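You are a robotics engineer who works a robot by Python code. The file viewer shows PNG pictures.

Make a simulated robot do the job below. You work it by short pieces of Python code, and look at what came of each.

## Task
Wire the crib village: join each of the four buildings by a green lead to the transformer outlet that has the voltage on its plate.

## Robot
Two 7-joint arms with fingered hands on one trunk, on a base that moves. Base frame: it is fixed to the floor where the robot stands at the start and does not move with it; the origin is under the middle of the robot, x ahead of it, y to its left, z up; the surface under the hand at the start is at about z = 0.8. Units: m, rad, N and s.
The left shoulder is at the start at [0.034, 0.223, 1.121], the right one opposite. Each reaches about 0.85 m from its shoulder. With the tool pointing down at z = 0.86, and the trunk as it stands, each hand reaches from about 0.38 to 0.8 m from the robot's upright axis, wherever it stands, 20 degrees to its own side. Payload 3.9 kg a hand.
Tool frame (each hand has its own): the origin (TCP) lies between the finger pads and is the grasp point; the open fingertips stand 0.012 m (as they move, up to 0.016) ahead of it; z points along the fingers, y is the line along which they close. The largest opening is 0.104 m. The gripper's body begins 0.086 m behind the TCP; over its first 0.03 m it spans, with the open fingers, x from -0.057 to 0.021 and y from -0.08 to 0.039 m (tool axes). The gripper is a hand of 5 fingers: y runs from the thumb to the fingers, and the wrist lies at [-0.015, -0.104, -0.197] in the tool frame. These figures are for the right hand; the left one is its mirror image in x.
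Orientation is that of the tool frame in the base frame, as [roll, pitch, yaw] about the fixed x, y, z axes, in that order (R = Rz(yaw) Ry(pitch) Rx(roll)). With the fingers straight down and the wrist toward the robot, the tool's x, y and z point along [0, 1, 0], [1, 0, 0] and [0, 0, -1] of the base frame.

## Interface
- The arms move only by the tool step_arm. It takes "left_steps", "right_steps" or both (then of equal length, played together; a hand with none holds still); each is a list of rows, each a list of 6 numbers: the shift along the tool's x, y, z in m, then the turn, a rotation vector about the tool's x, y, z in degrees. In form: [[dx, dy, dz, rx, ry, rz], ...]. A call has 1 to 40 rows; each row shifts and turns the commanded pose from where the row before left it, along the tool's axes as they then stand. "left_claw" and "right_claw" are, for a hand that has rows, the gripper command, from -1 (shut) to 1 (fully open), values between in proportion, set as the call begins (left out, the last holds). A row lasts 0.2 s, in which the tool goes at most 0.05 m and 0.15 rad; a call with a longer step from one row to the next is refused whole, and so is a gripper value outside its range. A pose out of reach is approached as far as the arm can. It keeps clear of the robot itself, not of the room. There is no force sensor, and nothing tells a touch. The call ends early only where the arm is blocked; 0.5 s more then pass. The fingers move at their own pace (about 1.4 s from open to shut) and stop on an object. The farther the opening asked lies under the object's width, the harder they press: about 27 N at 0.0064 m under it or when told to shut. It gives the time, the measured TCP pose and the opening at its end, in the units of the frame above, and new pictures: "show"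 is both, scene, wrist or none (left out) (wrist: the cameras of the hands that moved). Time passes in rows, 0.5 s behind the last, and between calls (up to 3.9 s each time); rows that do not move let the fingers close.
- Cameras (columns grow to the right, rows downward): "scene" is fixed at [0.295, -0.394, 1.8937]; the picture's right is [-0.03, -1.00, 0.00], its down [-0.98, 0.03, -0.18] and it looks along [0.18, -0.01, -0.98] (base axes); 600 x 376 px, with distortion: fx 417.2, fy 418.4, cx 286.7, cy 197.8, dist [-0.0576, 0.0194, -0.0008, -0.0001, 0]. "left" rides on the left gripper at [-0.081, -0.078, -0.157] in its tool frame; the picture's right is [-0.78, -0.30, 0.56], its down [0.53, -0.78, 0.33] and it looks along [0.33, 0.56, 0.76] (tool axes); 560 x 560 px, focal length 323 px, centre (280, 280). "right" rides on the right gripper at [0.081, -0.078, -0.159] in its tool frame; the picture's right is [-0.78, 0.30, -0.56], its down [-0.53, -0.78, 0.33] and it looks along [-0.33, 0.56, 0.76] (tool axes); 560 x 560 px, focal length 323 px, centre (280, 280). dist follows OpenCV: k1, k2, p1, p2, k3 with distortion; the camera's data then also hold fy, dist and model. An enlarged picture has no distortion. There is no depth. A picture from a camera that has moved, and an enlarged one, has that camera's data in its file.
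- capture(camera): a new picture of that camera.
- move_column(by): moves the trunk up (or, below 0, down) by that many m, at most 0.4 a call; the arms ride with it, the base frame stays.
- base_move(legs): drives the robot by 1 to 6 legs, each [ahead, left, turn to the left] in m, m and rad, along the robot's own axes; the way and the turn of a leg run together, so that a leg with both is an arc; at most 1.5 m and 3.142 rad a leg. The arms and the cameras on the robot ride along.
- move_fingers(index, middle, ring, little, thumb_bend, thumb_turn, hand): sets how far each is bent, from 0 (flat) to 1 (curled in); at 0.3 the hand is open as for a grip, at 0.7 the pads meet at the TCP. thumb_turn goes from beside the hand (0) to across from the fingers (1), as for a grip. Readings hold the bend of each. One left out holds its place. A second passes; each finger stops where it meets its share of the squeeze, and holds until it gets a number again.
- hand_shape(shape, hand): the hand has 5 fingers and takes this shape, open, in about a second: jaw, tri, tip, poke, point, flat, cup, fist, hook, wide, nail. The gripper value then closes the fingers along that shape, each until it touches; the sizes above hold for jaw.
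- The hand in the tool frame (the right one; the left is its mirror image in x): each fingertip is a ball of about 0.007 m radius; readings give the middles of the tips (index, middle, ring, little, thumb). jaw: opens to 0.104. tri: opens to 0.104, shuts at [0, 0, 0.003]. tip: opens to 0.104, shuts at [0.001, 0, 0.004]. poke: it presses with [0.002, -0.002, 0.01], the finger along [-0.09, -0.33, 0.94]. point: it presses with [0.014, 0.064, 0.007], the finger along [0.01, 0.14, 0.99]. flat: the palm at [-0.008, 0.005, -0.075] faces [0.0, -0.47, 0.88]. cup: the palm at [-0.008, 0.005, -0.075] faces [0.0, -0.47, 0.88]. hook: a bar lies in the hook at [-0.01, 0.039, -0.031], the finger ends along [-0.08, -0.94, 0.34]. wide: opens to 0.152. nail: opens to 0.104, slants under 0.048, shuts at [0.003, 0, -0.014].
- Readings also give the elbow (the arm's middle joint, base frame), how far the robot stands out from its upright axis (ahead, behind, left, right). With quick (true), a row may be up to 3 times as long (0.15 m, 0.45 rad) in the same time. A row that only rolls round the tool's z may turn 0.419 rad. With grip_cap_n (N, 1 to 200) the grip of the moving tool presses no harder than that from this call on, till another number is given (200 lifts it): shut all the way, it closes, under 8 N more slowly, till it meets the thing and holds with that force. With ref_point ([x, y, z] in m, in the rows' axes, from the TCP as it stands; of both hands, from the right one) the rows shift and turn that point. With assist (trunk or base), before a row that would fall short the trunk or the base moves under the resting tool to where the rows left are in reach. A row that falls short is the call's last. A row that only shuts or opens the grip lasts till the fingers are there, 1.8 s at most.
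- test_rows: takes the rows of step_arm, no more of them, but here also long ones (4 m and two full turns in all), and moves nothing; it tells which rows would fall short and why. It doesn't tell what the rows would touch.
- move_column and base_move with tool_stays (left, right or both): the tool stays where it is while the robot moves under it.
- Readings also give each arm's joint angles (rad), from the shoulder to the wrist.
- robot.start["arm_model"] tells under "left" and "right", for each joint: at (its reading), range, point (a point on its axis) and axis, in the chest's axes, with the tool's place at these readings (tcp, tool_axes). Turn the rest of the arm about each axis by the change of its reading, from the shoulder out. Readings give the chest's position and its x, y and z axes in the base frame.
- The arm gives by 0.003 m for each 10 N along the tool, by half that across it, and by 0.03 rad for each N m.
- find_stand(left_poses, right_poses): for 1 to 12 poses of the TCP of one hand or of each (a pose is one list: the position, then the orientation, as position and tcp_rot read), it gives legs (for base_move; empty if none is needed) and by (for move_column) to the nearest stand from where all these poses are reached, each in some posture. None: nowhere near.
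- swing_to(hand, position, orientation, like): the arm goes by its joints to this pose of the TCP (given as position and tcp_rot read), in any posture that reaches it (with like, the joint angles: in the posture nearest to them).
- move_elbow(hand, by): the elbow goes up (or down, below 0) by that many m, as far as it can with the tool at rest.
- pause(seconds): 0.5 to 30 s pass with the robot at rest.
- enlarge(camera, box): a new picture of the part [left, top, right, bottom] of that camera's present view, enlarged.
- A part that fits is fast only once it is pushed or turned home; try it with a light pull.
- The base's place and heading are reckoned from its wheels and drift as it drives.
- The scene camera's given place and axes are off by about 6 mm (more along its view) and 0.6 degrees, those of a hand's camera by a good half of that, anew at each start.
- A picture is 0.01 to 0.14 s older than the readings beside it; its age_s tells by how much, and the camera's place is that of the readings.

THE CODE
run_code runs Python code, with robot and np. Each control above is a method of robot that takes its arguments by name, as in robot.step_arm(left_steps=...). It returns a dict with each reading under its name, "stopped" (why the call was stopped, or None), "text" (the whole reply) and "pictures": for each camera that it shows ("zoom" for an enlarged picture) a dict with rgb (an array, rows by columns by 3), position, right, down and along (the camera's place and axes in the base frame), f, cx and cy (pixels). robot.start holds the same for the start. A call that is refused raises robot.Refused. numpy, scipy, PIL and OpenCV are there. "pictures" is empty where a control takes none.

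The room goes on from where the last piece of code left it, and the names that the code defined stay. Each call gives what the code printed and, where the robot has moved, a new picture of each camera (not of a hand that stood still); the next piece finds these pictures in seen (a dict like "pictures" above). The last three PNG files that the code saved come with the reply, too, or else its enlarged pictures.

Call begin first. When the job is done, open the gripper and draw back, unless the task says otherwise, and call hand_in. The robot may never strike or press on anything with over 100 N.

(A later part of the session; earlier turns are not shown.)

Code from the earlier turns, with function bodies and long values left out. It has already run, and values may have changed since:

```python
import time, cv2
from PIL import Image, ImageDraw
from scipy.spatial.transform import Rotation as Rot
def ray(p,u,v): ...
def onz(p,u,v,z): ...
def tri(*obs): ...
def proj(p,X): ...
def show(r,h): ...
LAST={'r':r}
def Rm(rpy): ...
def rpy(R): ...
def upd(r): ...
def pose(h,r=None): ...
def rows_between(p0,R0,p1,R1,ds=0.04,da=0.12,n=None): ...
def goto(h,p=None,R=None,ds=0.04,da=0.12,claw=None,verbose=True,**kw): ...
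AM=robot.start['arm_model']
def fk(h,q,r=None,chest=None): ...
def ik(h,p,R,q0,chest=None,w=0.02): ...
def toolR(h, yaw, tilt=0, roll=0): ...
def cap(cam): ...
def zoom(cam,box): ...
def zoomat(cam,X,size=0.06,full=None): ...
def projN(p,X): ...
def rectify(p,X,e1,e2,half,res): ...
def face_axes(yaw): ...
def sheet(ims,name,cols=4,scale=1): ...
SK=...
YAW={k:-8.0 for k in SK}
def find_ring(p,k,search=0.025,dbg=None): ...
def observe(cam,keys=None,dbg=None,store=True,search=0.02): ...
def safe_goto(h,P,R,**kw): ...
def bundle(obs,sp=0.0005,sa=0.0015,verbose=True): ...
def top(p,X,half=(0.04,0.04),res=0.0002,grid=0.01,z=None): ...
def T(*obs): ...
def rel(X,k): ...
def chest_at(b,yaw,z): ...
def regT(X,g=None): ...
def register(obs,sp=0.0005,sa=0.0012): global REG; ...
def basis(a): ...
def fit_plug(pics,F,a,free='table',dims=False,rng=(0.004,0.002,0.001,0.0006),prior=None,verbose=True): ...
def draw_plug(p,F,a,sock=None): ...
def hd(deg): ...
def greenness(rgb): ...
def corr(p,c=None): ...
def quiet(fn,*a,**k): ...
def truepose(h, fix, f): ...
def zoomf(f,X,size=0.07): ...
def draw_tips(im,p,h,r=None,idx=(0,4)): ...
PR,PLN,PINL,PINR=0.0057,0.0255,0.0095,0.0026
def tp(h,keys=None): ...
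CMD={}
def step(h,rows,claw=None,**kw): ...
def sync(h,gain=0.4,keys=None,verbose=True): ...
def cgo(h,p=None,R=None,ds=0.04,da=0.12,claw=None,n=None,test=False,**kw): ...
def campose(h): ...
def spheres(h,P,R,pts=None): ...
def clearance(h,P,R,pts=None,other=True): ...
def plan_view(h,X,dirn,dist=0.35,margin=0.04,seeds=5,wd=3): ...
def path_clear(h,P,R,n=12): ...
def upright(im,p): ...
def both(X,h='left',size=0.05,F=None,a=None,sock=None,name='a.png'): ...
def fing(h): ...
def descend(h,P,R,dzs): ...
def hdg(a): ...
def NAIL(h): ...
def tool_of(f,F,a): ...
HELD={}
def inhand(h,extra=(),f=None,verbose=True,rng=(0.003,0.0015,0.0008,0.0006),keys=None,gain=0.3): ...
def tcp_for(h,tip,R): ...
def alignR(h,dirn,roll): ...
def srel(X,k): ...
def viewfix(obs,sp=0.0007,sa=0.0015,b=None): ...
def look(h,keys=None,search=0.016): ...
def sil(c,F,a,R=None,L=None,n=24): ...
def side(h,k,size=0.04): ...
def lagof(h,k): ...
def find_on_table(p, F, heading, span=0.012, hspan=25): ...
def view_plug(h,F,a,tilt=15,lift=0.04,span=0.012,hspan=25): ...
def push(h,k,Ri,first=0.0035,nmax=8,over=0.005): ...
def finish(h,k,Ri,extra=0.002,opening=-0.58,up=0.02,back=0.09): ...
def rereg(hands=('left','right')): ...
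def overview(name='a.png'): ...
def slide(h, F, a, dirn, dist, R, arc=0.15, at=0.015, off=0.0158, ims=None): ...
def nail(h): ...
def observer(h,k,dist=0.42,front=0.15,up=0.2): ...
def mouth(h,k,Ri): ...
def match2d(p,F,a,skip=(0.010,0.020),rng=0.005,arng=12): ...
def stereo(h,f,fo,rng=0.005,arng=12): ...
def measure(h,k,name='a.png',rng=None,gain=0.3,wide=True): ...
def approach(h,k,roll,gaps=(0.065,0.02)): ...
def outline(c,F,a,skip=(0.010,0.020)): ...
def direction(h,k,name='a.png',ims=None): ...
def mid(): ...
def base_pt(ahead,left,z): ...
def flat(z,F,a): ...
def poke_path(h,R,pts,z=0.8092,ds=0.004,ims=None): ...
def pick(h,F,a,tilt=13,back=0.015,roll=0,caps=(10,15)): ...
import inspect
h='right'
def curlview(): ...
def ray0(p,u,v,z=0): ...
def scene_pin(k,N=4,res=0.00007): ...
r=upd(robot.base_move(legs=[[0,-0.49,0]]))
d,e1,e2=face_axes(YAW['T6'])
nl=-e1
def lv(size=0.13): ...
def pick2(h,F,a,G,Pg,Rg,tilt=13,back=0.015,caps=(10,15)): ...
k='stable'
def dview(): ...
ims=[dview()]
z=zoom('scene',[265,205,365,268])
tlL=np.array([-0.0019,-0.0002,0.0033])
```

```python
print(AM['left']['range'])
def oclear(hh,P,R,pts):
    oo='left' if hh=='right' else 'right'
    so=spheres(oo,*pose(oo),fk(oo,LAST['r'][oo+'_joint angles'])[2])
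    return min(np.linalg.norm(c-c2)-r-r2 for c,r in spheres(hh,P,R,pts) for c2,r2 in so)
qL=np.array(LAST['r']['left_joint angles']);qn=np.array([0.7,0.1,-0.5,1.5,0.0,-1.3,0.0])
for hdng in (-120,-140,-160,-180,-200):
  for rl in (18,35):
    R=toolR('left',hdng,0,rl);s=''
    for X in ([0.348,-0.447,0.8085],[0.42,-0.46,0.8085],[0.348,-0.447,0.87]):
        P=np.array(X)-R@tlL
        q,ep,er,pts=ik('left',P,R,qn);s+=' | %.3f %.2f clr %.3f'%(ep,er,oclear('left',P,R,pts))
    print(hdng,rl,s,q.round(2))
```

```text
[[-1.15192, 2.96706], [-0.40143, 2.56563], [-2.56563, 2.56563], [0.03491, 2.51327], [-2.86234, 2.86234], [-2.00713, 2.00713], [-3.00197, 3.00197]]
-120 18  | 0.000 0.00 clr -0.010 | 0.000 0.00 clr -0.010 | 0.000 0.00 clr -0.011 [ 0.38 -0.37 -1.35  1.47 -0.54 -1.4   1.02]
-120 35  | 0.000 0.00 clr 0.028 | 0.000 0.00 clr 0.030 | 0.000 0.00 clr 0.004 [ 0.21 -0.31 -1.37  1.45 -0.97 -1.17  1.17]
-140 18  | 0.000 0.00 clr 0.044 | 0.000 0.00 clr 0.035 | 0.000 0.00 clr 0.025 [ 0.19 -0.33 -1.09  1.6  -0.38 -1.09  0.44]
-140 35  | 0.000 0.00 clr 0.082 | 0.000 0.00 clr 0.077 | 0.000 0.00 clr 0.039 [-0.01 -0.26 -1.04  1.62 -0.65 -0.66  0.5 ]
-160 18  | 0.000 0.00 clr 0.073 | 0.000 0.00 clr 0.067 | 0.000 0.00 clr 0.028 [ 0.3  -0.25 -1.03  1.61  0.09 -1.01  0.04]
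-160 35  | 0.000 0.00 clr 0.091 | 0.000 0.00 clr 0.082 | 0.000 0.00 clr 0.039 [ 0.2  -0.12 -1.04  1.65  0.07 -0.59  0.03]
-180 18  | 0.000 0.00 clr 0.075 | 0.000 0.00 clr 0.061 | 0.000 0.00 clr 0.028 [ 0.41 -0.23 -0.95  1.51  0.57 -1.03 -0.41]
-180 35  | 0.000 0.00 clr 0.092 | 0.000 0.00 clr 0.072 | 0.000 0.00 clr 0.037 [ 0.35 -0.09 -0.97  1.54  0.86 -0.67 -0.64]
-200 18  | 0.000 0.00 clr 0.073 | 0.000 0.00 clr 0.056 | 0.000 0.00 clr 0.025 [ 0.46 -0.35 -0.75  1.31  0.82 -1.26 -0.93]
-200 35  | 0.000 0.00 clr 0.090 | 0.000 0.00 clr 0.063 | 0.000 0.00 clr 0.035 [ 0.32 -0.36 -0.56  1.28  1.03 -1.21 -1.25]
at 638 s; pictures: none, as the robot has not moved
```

```python
o='left';CMD[o]=list(pose(o))
pr0=pose('right')[0]
cgo(o,np.array([0.42,-0.03,1.02]),test=True)
RL=toolR('left',-160,0,25)
P1=np.array([0.37,-0.10,0.98])
q,ep,er,pts=ik('left',P1,RL,qn);print(q.round(2),ep,er)
rpy=Rot.from_matrix(RL).as_euler('xyz')
r=upd(robot.swing_to(hand='left',position=list(map(float,P1)),orientation=list(map(float,rpy)),like=list(map(float,q))));print(r['stopped'],r['left_joint angles'],pose('left')[0],pose('right')[0]-pr0)
upd(robot.hand_shape(shape='poke',hand='left'));CMD[o]=list(pose(o));step(o,[[0]*6]*2);fing(o);fing('right')
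```

```text
[-0.03  0.57 -0.2   2.48  1.08 -1.16 -0.33] 0.01211008693693685 0.058940333257180594
Traceback (most recent call last):
  File "code121", line 8, in <module>
    r=upd(robot.swing_to(hand='left',position=list(map(float,P1)),orientation=list(map(float,rpy)),like=list(map(float,q))));print(r['stopped'],r['left_joint angles'],pose('left')[0],pose('right')[0]-pr0)
          ~~~~~~~~~~~~~~^^^^^^^^^^^^^^^^^^^^^^^^^^^^^^^^^^^^^^^^^^^^^^^^^^^^^^^^^^^^^^^^^^^^^^^^^^^^^^^^^^^^^^^^^^^^^^^^^^^
Refused: it found no way there; nothing moved
at 640 s; pictures: scene, left
```

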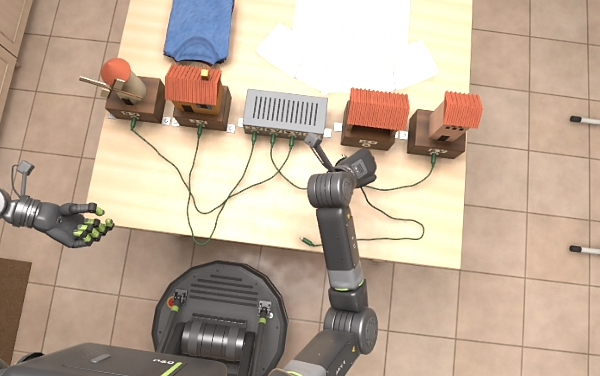

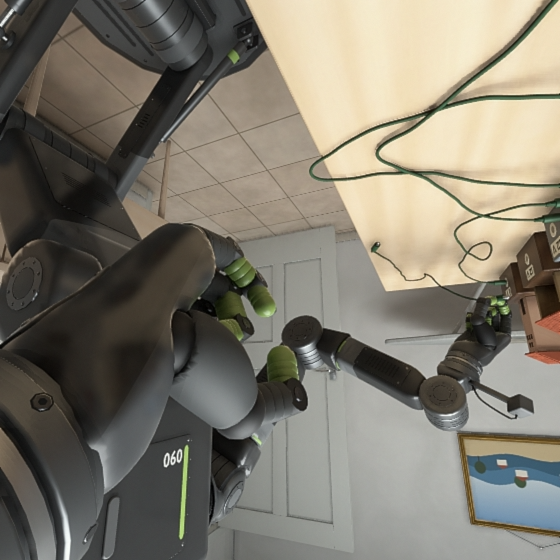

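```python
qL=np.array(LAST['r']['left_joint angles']);print(qL)
P1=np.array([0.44,-0.20,0.95]);R1=toolR('left',-140,0,30)
q,ep,er,pts=ik('left',P1,R1,qn);print(q.round(2),ep,er)
for t in np.linspace(0,1,9):
    P,R,pts=fk('left',qL+(q-qL)*t);print(round(t,2),P.round(3),'clr %.3f'%clearance('left',P,R,pts).min(),'arm %.3f'%oclear('left',P,R,pts))
```

```text
[ 1.018  1.405 -1.405  2.117  2.466 -0.871  2.084]
[ 0.08  0.28 -0.63  2.33  0.19 -1.03  0.12] 1.771940411694781e-05 9.063692078004073e-05
0.0 [ 0.418 -0.025  1.019] clr 0.158 arm 0.375
0.12 [ 0.378 -0.06   0.99 ] clr 0.123 arm 0.349
0.25 [ 0.346 -0.091  0.964] clr 0.097 arm 0.325
0.38 [ 0.326 -0.12   0.943] clr 0.082 arm 0.301
0.5 [ 0.321 -0.151  0.928] clr 0.079 arm 0.275
0.62 [ 0.331 -0.183  0.922] clr 0.090 arm 0.246
0.75 [ 0.358 -0.208  0.927] clr 0.096 arm 0.217
0.88 [ 0.396 -0.216  0.938] clr 0.108 arm 0.202
1.0 [ 0.44 -0.2   0.95] clr 0.117 arm 0.208
at 640 s; pictures: none, as the robot has not moved
```

```python
rpy=Rot.from_matrix(R1).as_euler('xyz')
r=upd(robot.swing_to(hand='left',position=list(map(float,P1)),orientation=list(map(float,rpy)),like=list(map(float,q))));print(r['stopped'],r['left_joint angles'],pose('left')[0],pose('right')[0]-pr0)
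upd(robot.hand_shape(shape='poke',hand='left'));CMD[o]=list(pose(o));step(o,[[0]*6]*2);fing(o);fing('right')
tlL=np.array(LAST['r']['left_fingertips'][0]);print(tlL)
RL=toolR('left',-155,0,25)
cgo(o,np.array([0.36,-0.40,0.87])-RL@tlL,RL,test=True,da=0.1);f=sync(o);print(LAST['r']['left_joint angles'])
z=zoomf(f,np.array([0.366,-0.449,0.804]),0.16)
Image.fromarray(top(z,[0.385,-0.45,0.805],(0.07,0.06),0.0002,0.01)).save('a.png')
```

```text
None [0.429, 0.606, -1.021, 2.339, 0.044, -0.955, 0.689] [ 0.4396 -0.2001  0.9502] [-0.0012 -0.0002  0.0002]
w 0.0 tips [-0.0019, -0.0005, 0.0028] [-0.0068, -0.0026, -0.0409] bend [0.71, 0.93, 0.95, 0.96, 1.0, 1.0]
w 0.0057 tips [0.0044, 0.0092, -0.013] [0.0026, -0.0135, -0.0149] bend [0.75, 1.0, 1.0, 1.0, 0.5, 1.0]
[-0.0019 -0.0005  0.0028]
left true [ 0.362  -0.3981  0.8721] rings 0 true-cmd [ 0.6  0.4 -0.6] [-0.01 -0.01  0.1 ]
[0.494, 0.061, -1.288, 1.812, -0.007, -0.887, 0.559]
at 649 s; pictures: scene, left, a.png
```

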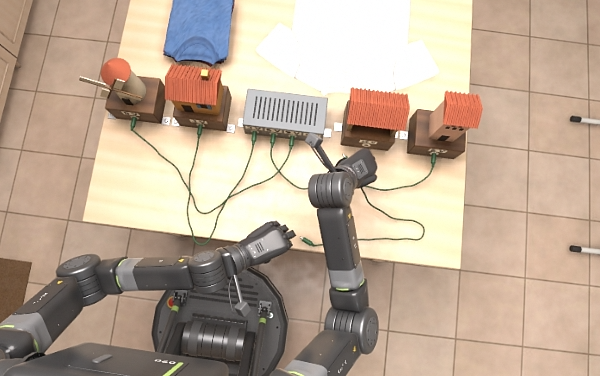

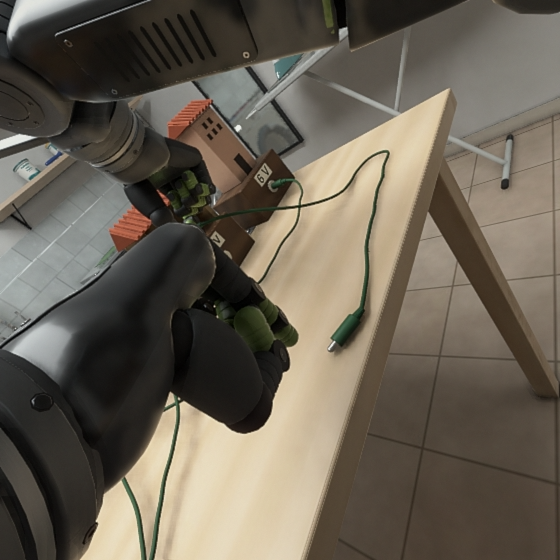

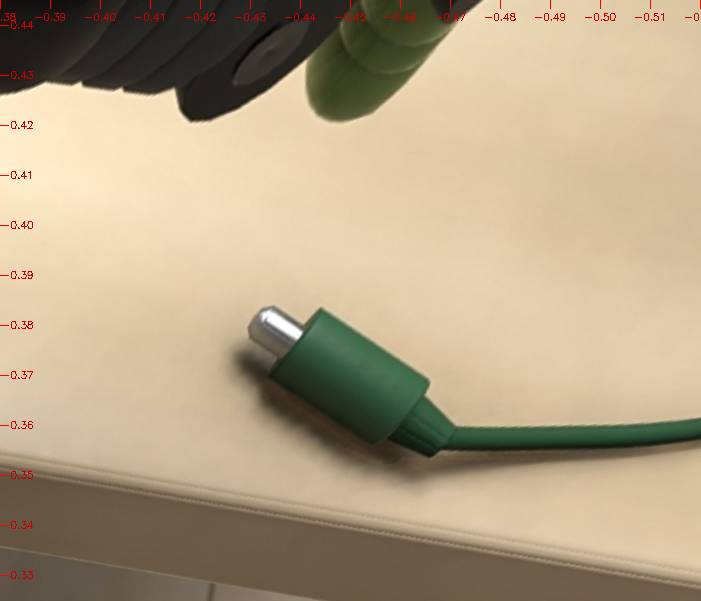

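```python
RL=toolR('left',-155,0,18)
def lp(x,y,z=0.8085): return np.array([x,y,z])-RL@tlL
cgo(o,lp(0.351,-0.444,0.84),RL,test=True,ds=0.02);sync(o)
cgo(o,lp(0.351,-0.444,0.822),RL,ds=0.008);sync(o,verbose=False)
cgo(o,lp(0.351,-0.444),RL,ds=0.005);sync(o,gain=0)
ims=[zoomat(o,lp(0.351,-0.444),0.12)['rgb']]
for x,y in [(0.37,-0.454),(0.395,-0.459),(0.42,-0.463)]:
    cgo(o,lp(x,y),RL,ds=0.004,test=True);ims.append(zoomat(o,lp(x,y),0.12)['rgb'])
sheet(ims,'b.png',4,0.7);Image.fromarray(dview()).save('a.png')
```

```text
left true [ 0.3526 -0.4427  0.8425] rings 0 true-cmd [ 0.   0.1 -0.3] [0.27 0.32 0.15]
left true [ 0.3516 -0.4437  0.8127] rings 0 true-cmd [-1.  -0.9  1.4] [0.16 0.27 0.15]
at 660 s; pictures: scene, left, b.png, a.png
```

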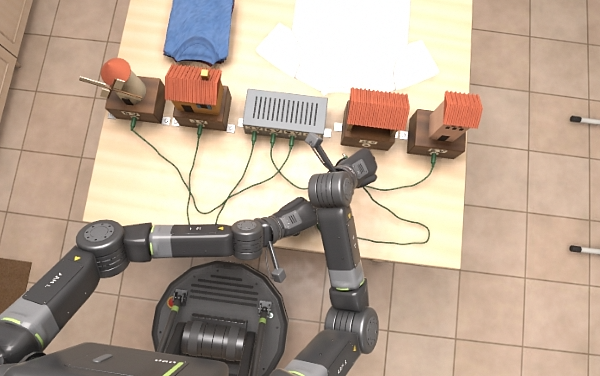

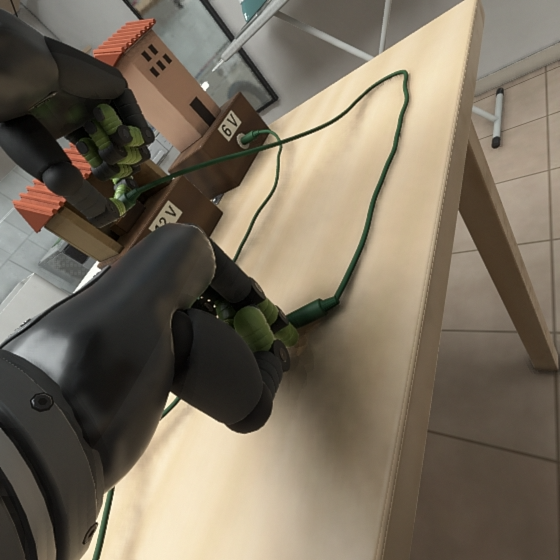

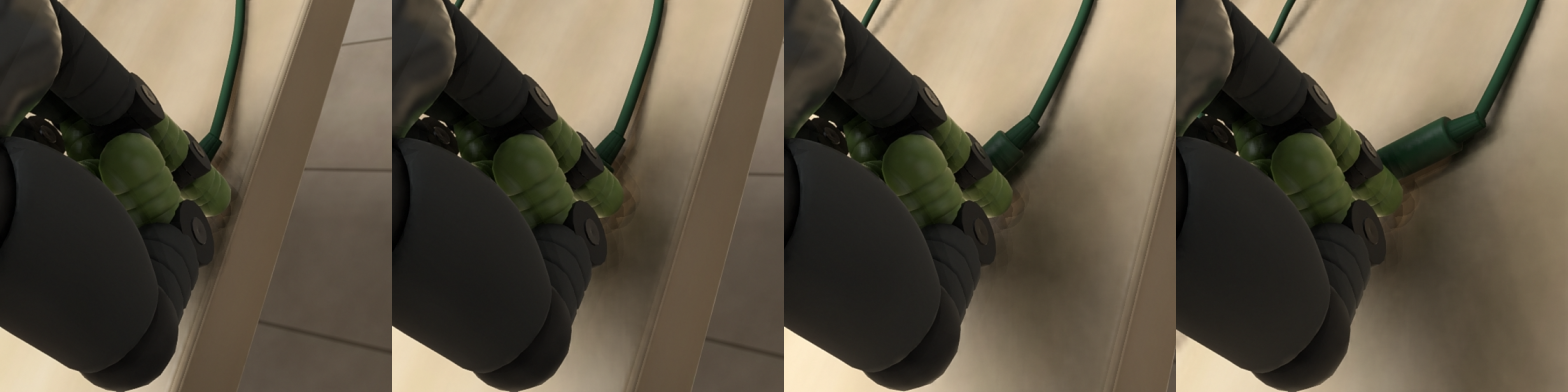

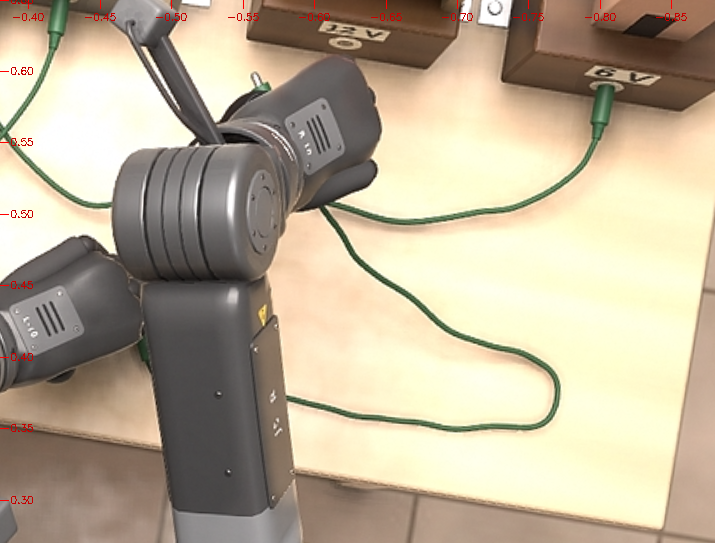

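```python
cgo(o,lp(0.418,-0.457),RL,ds=0.004)
cgo(o,lp(0.41,-0.44,0.835),RL,ds=0.008)
cgo(o,lp(0.40,-0.39,0.87),RL,ds=0.02,test=True);f=sync(o)
z=zoomf(f,np.array([0.41,-0.49,0.804]),0.2)
sheet([top(z,[0.41,-0.50,0.805],(0.08,0.08),0.0003,0.01),dview()],'a.png',2)
```

```text
left true [ 0.4008 -0.3905  0.8741] rings 1 true-cmd [-0.7 -1.6  1.3] [-0.28 -0.21  0.04]
at 664 s; pictures: scene, left, a.png
```

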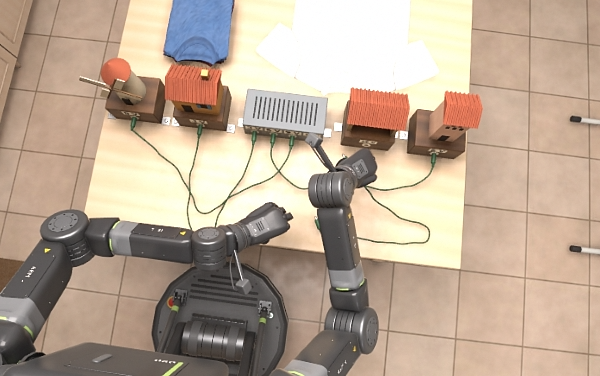

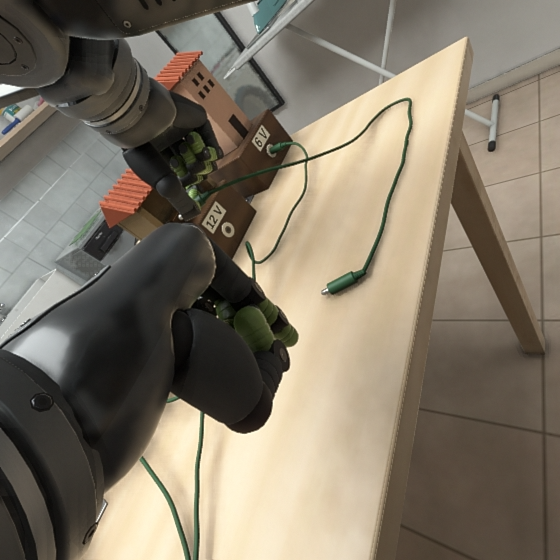

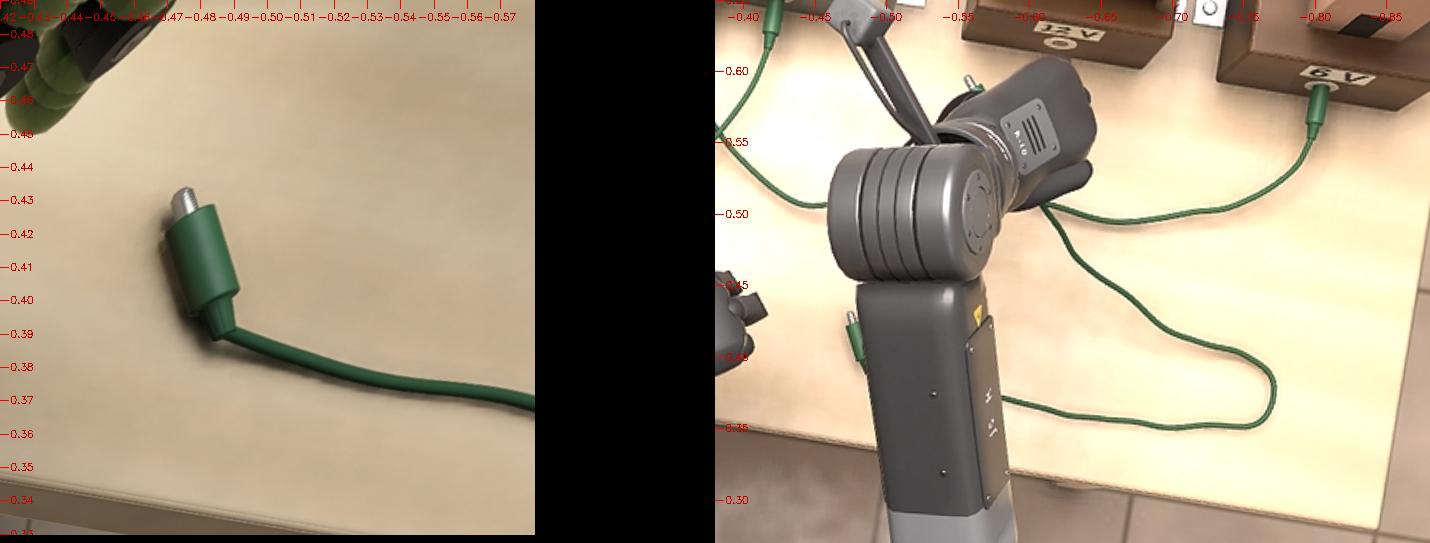

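```python
cgo(o,lp(0.38,-0.35,0.87),RL,ds=0.02,test=True)
CMD[h]=list(pose(h));sync(h)
roll=-10;ims=[]
def lw():
    fo=cap(o);z=zoomf(fo,np.array([0.42,-0.55,0.82]),0.3);return upright(z['rgb'],z)
cgo(h,np.array([0.548,-0.58,0.89]),toolR(h,8,14,-4),ds=0.01,da=0.06,test=True);ims.append(lw())
Ri=alignR(h,d,roll)
cgo(h,tcp_for(h,SK[k]-d*0.045+[0,0,0.035],Ri),Ri,ds=0.01,da=0.06,test=True);ims.append(lw());fing(h);print(LAST['r']['right_joint angles'])
sheet(ims+[dview()],'a.png',3)
```

```text
right true [ 0.5463 -0.5525  0.9004] rings 2 true-cmd [ 0.3 -0.4  0.1] [-0.02 -0.01  0.04]
w 0.006 tips [0.0042, 0.0094, -0.0123] [0.003, -0.013, -0.0162] bend [0.75, 1.0, 1.0, 1.0, 0.5, 1.0]
[0.527, 0.342, -0.342, 1.419, -0.408, -1.763, 1.745]
at 669 s; pictures: scene, right, left
```

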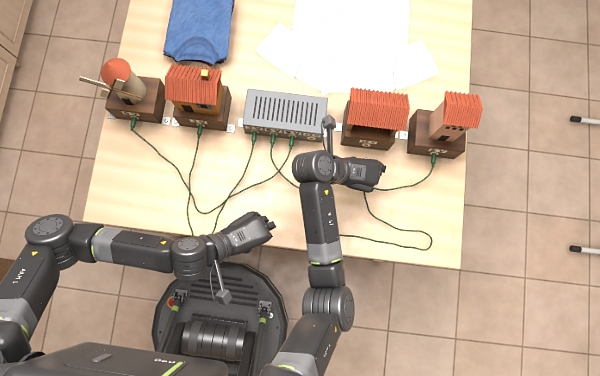

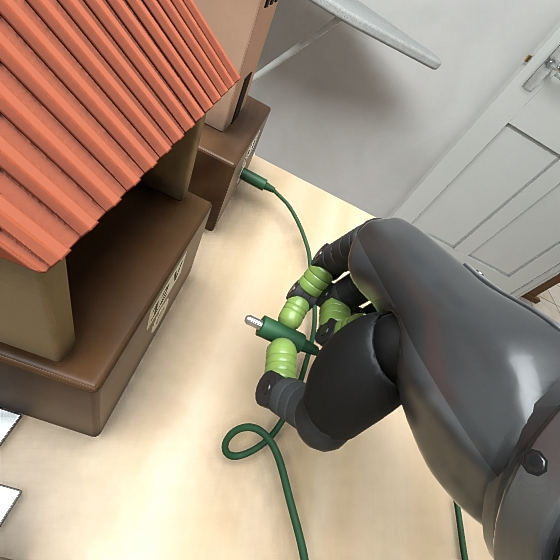

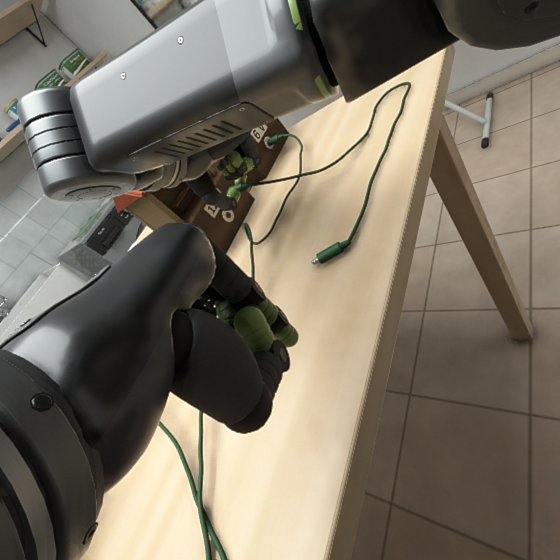

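```python
cgo(o,lp(0.40,-0.27,0.90),RL,test=True)
cgo(o,P1,R1,test=True,da=0.1)
qc=np.array(LAST['r']['left_joint angles'])
qT=np.array([1.018,1.405,-1.405,2.117,2.466,-0.871,2.084]);PT,RT,_=fk('left',qT)
for t in np.linspace(0,1,7):
    P,R,pts=fk('left',qc+(qT-qc)*t);print(round(t,2),P.round(3),'clr %.3f'%clearance('left',P,R,pts).min())
if min(clearance('left',*fk('left',qc+(qT-qc)*t)).min() for t in np.linspace(0,1,9))>0.05:
    r=upd(robot.swing_to(hand='left',position=list(map(float,PT)),orientation=list(map(float,Rot.from_matrix(RT).as_euler('xyz'))),like=list(map(float,qT))));print(r['stopped'],r['left_joint angles'])
    CMD[o]=list(pose(o))
    print(observer(h,k,dist=0.44,front=0.15,up=0.27))
    F,a,f,fo=measure(h,k)
```

```text
0.0 [ 0.441 -0.198  0.95 ] clr 0.120
0.17 [ 0.417 -0.157  0.9  ] clr 0.070
0.33 [ 0.39  -0.116  0.882] clr 0.051
0.5 [ 0.371 -0.085  0.892] clr 0.051
0.67 [ 0.367 -0.064  0.923] clr 0.068
0.83 [ 0.384 -0.047  0.968] clr 0.106
1.0 [ 0.419 -0.027  1.02 ] clr 0.159
None [0.904, 1.403, -1.29, 2.108, 2.452, -0.892, 2.086]
view cost 0.002 q [ 0.94  0.38 -1.36  1.43  2.46 -0.73  2.  ] P [ 0.4761 -0.3343  0.9851] cam [ 0.5951 -0.1853  0.9495] dir [0.01 0.96 0.27] dist 0.44 clear 0.041
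path clearance 0.04080137730956135
left at [ 0.4772 -0.3372  0.9846] err mm [ 1.1 -2.9 -0.5] deg [ 0.13 -0.17  0.2 ] q [0.916, 0.384, -1.318, 1.445, 2.405, -0.74, 2.039]
True
rings [] ['stable'] scores 0.51 0.62 gap [0.4 0.2] in tool mid [  2.4  -3.7 -12.3] tilt 9.5
   TIP (depth,left,up) mm [-44.5   5.7  36.1] yaw err 1.5 pitch 4.2 true-cmd [0.5 0.5 0.1]
at 678 s; pictures: scene, left, a.png
```

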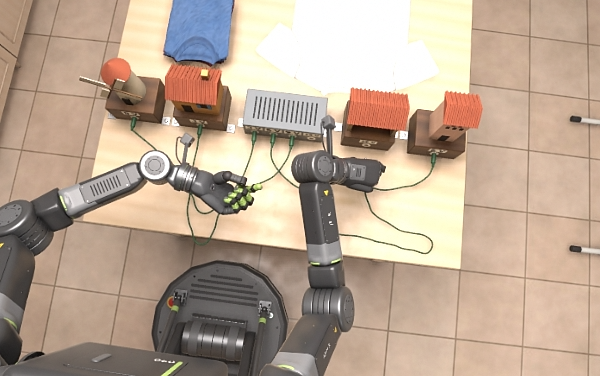

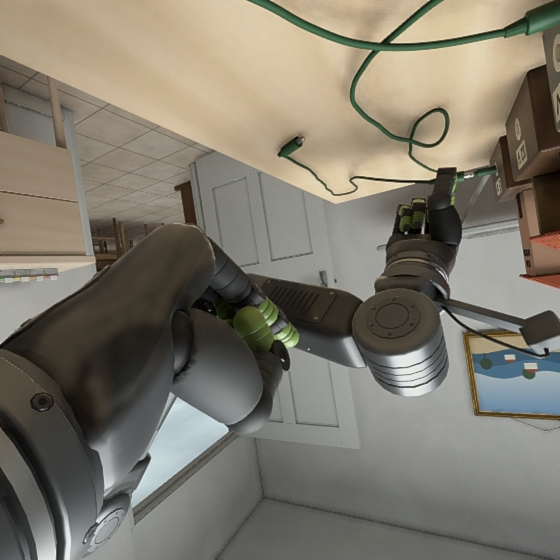

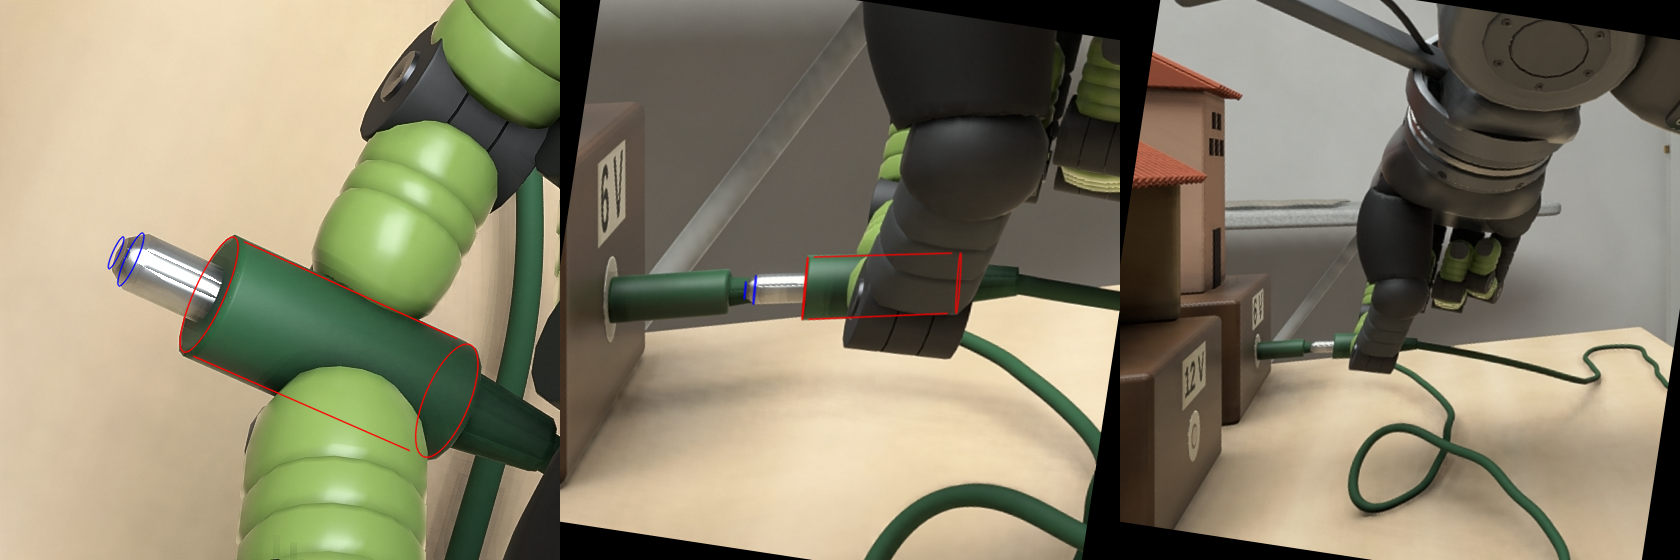

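```python
roll=-10
Ri=alignR(h,d,roll)
cgo(h,tcp_for(h,SK[k]-d*0.022+[0,0,0.03],Ri),Ri,ds=0.008,da=0.05,test=True)
Ri=approach(h,k,roll,(0.02,));fing(h)
P,R=pose(h);print('cam rel',srel(P+R@np.array([0.081,-0.078,-0.159]),k))
z=zoom('scene',[290,80,430,200]);Image.fromarray(z['rgb']).save('a.png')
```

```text
rings [] ['stable'] scores 0.45 0.61 gap [0.4 0.2] in tool mid [  1.7  -1.5 -13.2] tilt 9.2
   TIP (depth,left,up) mm [-19.2  -1.7  -1. ] yaw err 0.0 pitch 0.3 true-cmd [ 1.2 -0.1 -1.6]
w 0.0058 tips [0.0042, 0.0094, -0.0123] [0.002, -0.0123, -0.0159] bend [0.75, 1.0, 1.0, 1.0, 0.5, 1.0]
cam rel [ 14.3781  97.2958 141.0357]
at 681 s; pictures: scene, right, b20.png, a.png
```

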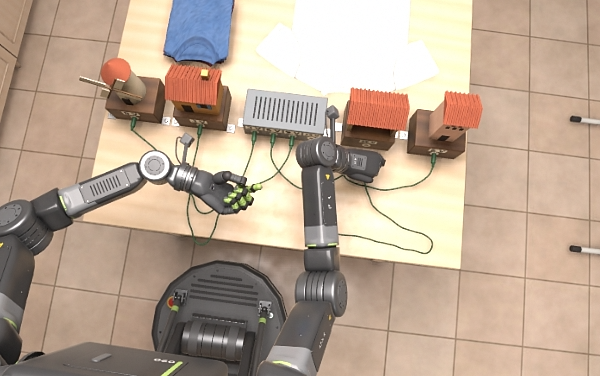

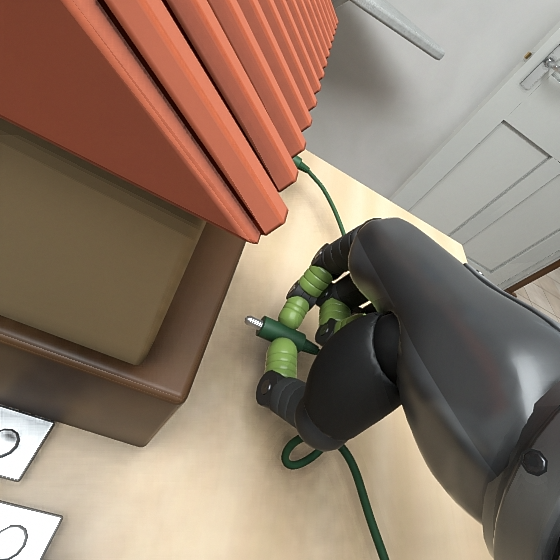

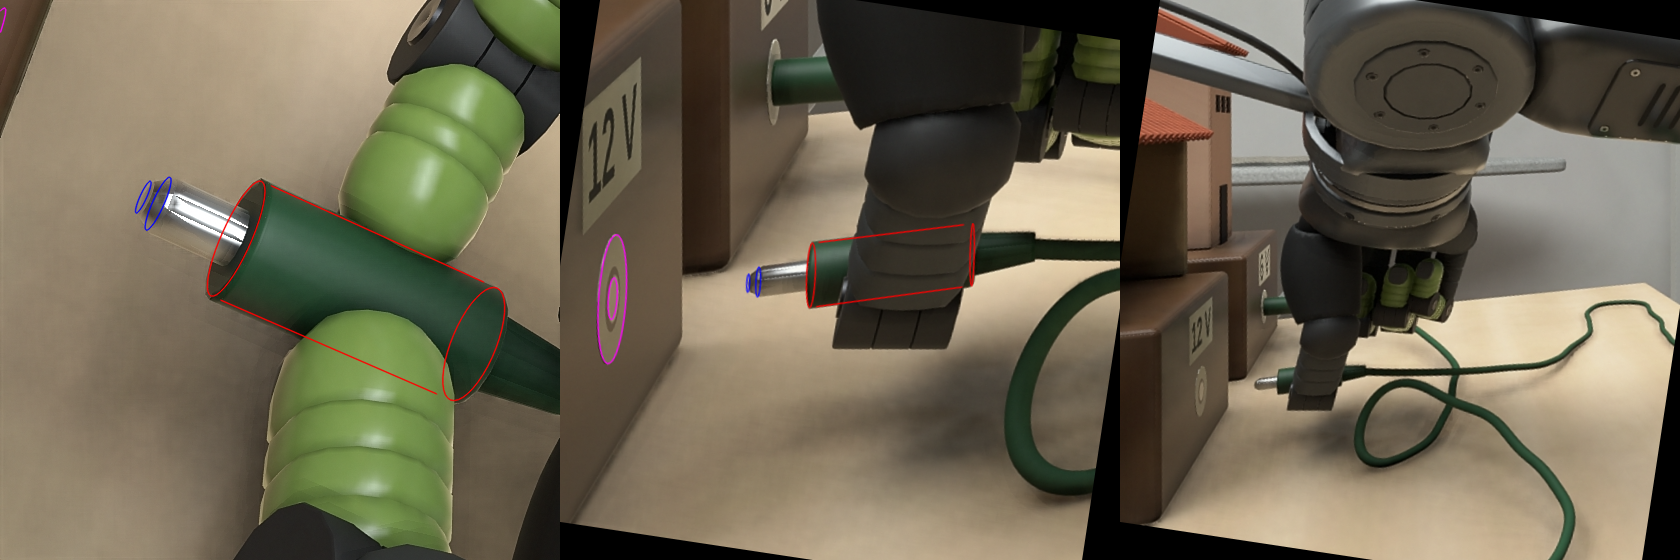

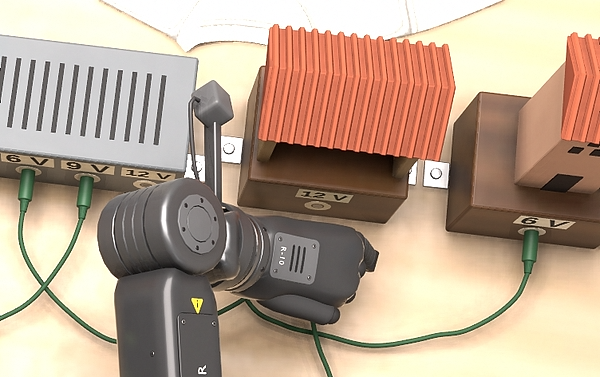

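```python
HELD[h]=(HELD[h][0],HELD[h][1])
Ri=alignR(h,d,roll)
cgo(h,tcp_for(h,SK[k]-d*0.006,Ri),Ri,ds=0.004)
F,a,f,fo=measure(h,k,name='b.png')
z=zoom('scene',[320,105,420,168])
zl=zoomf(fo,SK[k]+[0,0,0.07]+nl*0.05,0.2);iml=rectify(zl,SK[k]+[0,0,0.07]+nl*0.06,-d,[0,0,-1],(0.06,0.085),0.0003).copy()
for x in range(0,iml.shape[1],33): cv2.line(iml,(x,0),(x,8),(255,0,0),1)
sheet([z['rgb'],iml,scene_pin(k)],'a.png',3)
```

```text
rings [] [] scores 0.50 0.52 gap [0. 0.] in tool mid [  2.6  -0.7 -11.4] tilt 9.6
   TIP (depth,left,up) mm [-5.6  0.6 -1. ] yaw err -0.4 pitch 0.1 true-cmd [-0.2  1.4  0.3]
at 683 s; pictures: scene, right, b.png, a.png
```

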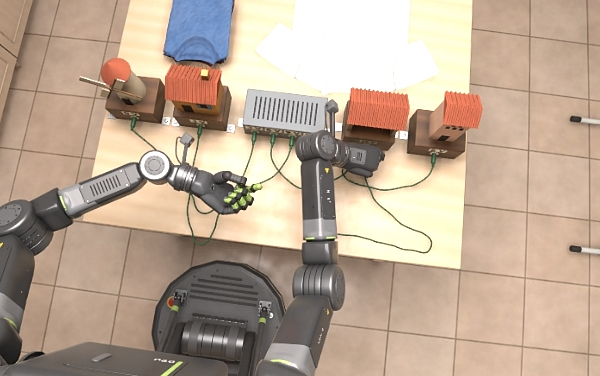

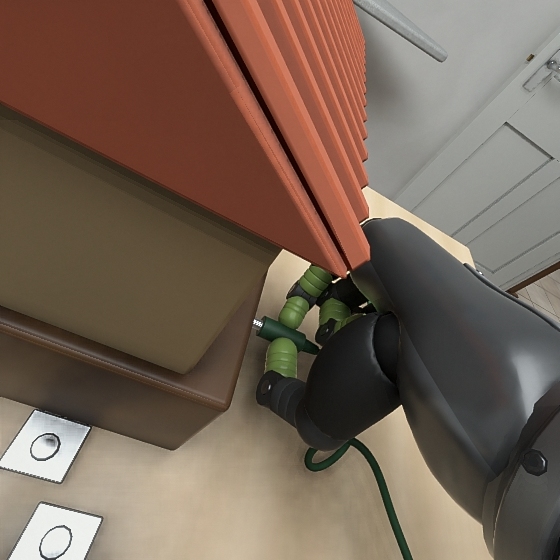

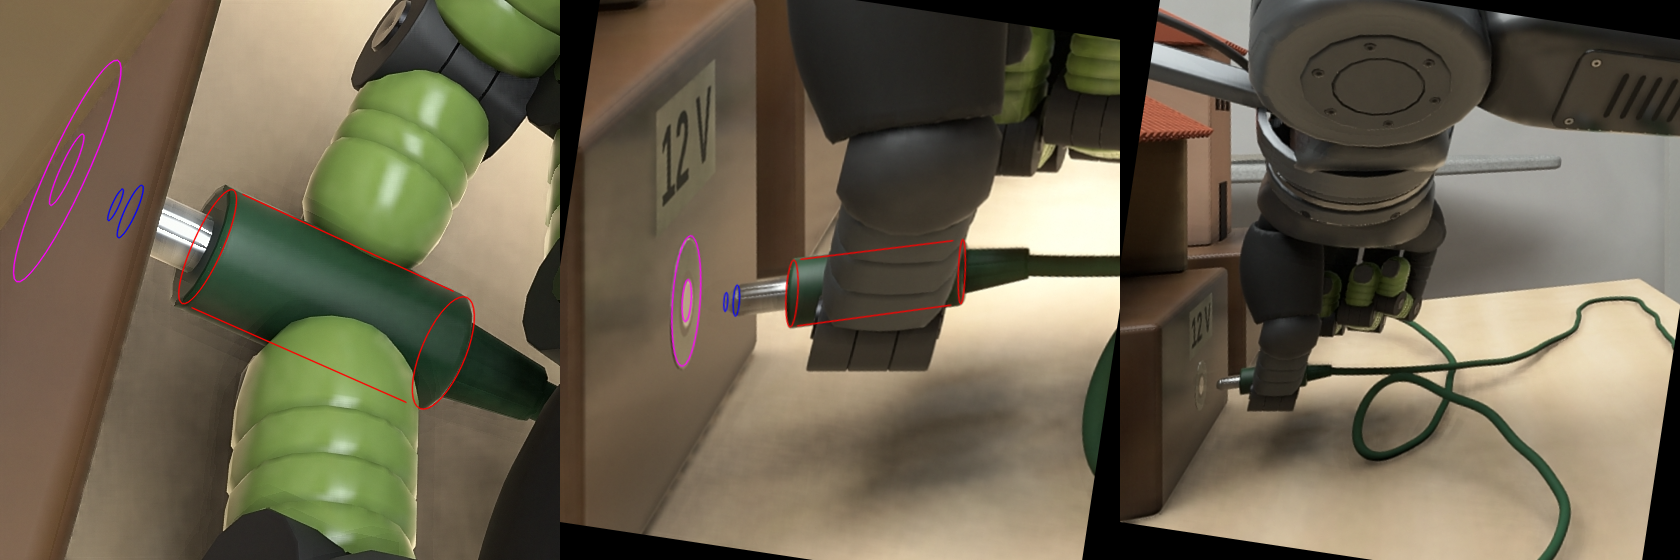

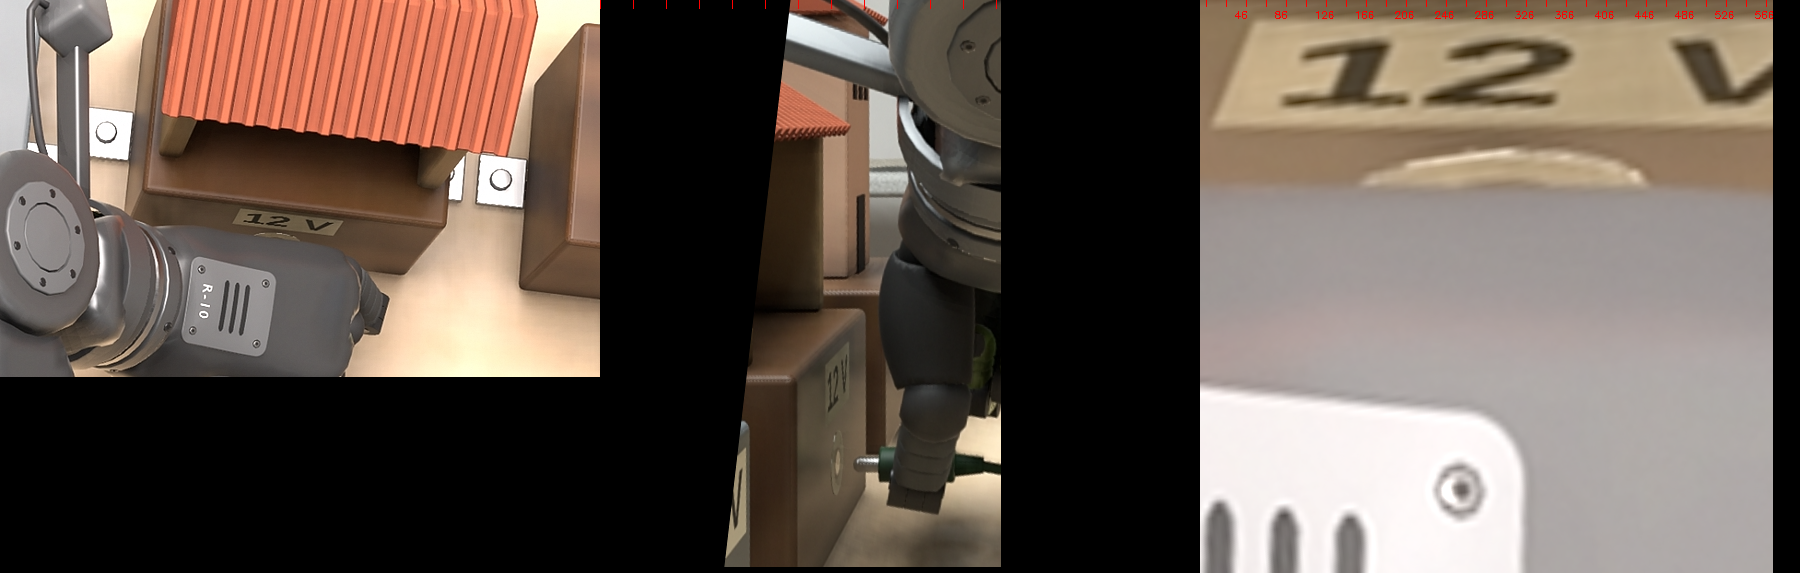

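```python
def avg_measure(h,k,Ri,N=5,amp=0.0012):
    d,e1,e2=face_axes(YAW[k]);E=[];Hs=[];p0=CMD[h][0].copy();R0=CMD[h][1].copy()
    for i in range(N):
        off=amp*(1 if i%2==0 else 0)
        cgo(h,p0-d*off,R0,n=1)
        F,a,f,fo=quiet(measure,h,k,name=None,gain=0);e=srel(F+a*PINL,k);e[0]+=off*1000
        E.append(np.r_[e,hdg(a)-YAW[k],np.degrees(np.arcsin(a[2]))]);Hs.append(np.r_[HELD[h][0],HELD[h][1]])
    cgo(h,p0,R0,n=1)
    E=np.array(E);print(E.round(1));m=E.mean(0);print('mean',m.round(2));Hm=np.mean(Hs,0);HELD[h]=(Hm[:3],Hm[3:]/np.linalg.norm(Hm[3:]));print(HELD[h])
    return m
m=avg_measure(h,k,Ri,6)
```

```text
[[-5.8  1.1 -1.3 -0.5  0.1]
 [-5.7  2.5 -1.  -0.2  0.1]
 [-5.7  1.4 -0.4 -0.1  0.2]
 [-6.   0.5 -1.2 -0.3  0.2]
 [-4.9  1.8 -0.1 -0.3  0.3]
 [-5.5  1.4 -1.2 -0.2  0.4]]
mean [-5.6   1.46 -0.85 -0.26  0.21]
(array([ 0.0168, -0.0033, -0.0097]), array([ 0.9853, -0.0491,  0.1636]))
at 686 s; pictures: scene, 3144_zoom.png, 3148_zoom.png, 3149_zoom.png
```

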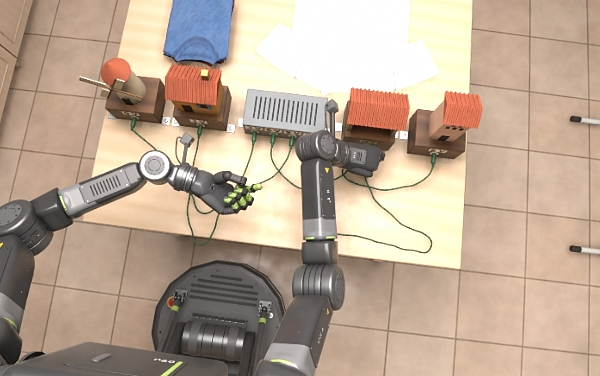

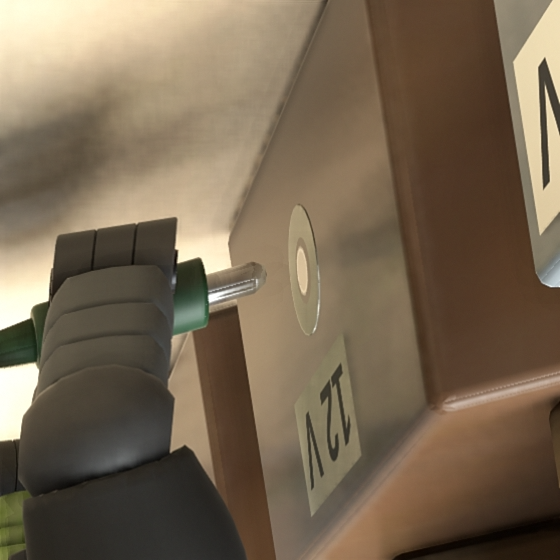

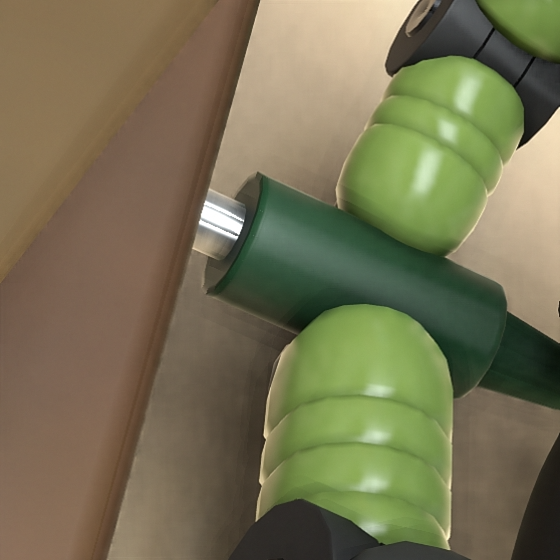

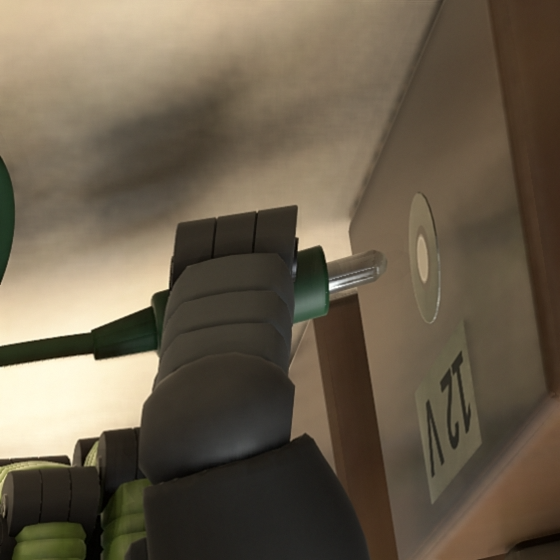

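```python
cgo(h,CMD[h][0]-nl*0.0013+[0,0,0.0006]+d*0.003,Ri,n=2)
m=avg_measure(h,k,Ri,4)
Image.fromarray(side(h,k,0.02)).save('a.png')
```

```text
[[-2.3  0.8 -0.1 -0.2 -0.1]
 [-3.1  1.4  0.4 -0.4 -0.3]
 [-2.6 -1.4 -1.2 -0.5 -0.2]
 [-3.5  0.6 -0.  -0.6 -0.2]]
mean [-2.89  0.35 -0.25 -0.43 -0.21]
(array([ 0.0171, -0.0032, -0.01  ]), array([ 0.9858, -0.0448,  0.1617]))
at 689 s; pictures: scene, a.png
```

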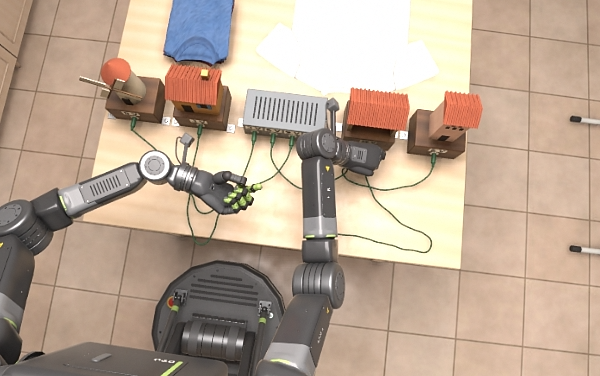

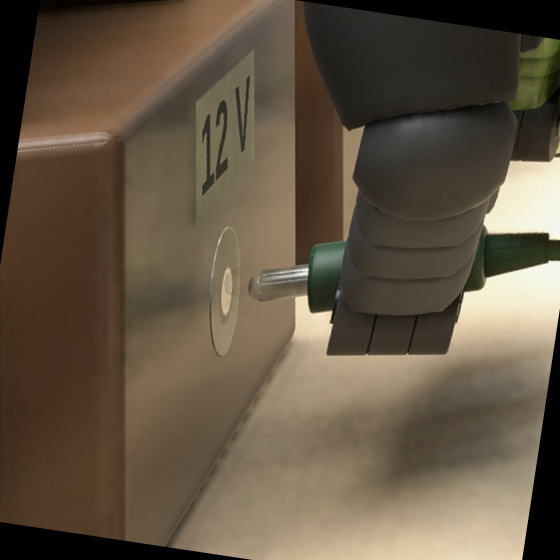

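```python
cgo(h,CMD[h][0]-nl*0.0002,Ri,n=1)
push(h,k,Ri,first=0.0054,over=0.0055,nmax=9);fing(h)
```

```text
yaw err 1.6 pitch 0.6 front [-8.6  0.1 -0.4] scores 0.50 0.50 true-cmd [-1.1 -0.5 -0.9] inhand [ 16.2  -3.8 -10.9]
yaw err 1.2 pitch -0.8 front [-6.7 -0.9 -0.5] scores 0.49 0.51 true-cmd [-2.1 -1.   0. ] inhand [16.4 -3.2 -9.5]
yaw err 5.7 pitch 0.8 front [-6.2 -0.5 -0.3] scores 0.41 0.53 true-cmd [-3.  -1.2  0.1] inhand [ 15.4  -3.5 -10.1]
yaw err 4.4 pitch 2.3 front [-6.1  0.5 -0.1] scores 0.42 0.52 true-cmd [-3.6 -1.3 -0.4] inhand [ 15.1  -3.3 -10.6]
yaw err 1.2 pitch 0.8 front [-5.   0.4 -0.5] scores 0.49 0.51 true-cmd [-4.3 -1.5 -0.9] inhand [ 15.9  -2.6 -10. ]
yaw err 2.2 pitch 1.2 front [-1.9  2.7 -0.2] scores 0.48 0.45 true-cmd [-5.3 -2.3 -1. ] inhand [ 17.4  -5.5 -10.6]
yaw err -5.4 pitch -6.9 front [-0.7 -2.2 -3.4] scores 0.41 0.37 true-cmd [-4.4 -1.  -1.2] inhand [14.9  0.4 -6.8]
end of stroke
cmd depth of front 5.4
w 0.0049 tips [0.0054, 0.0078, -0.0122] [0.0032, -0.0117, -0.0162] bend [0.75, 1.0, 1.0, 1.0, 0.5, 1.0]
at 695 s; pictures: scene, right, a.png, b.png
```

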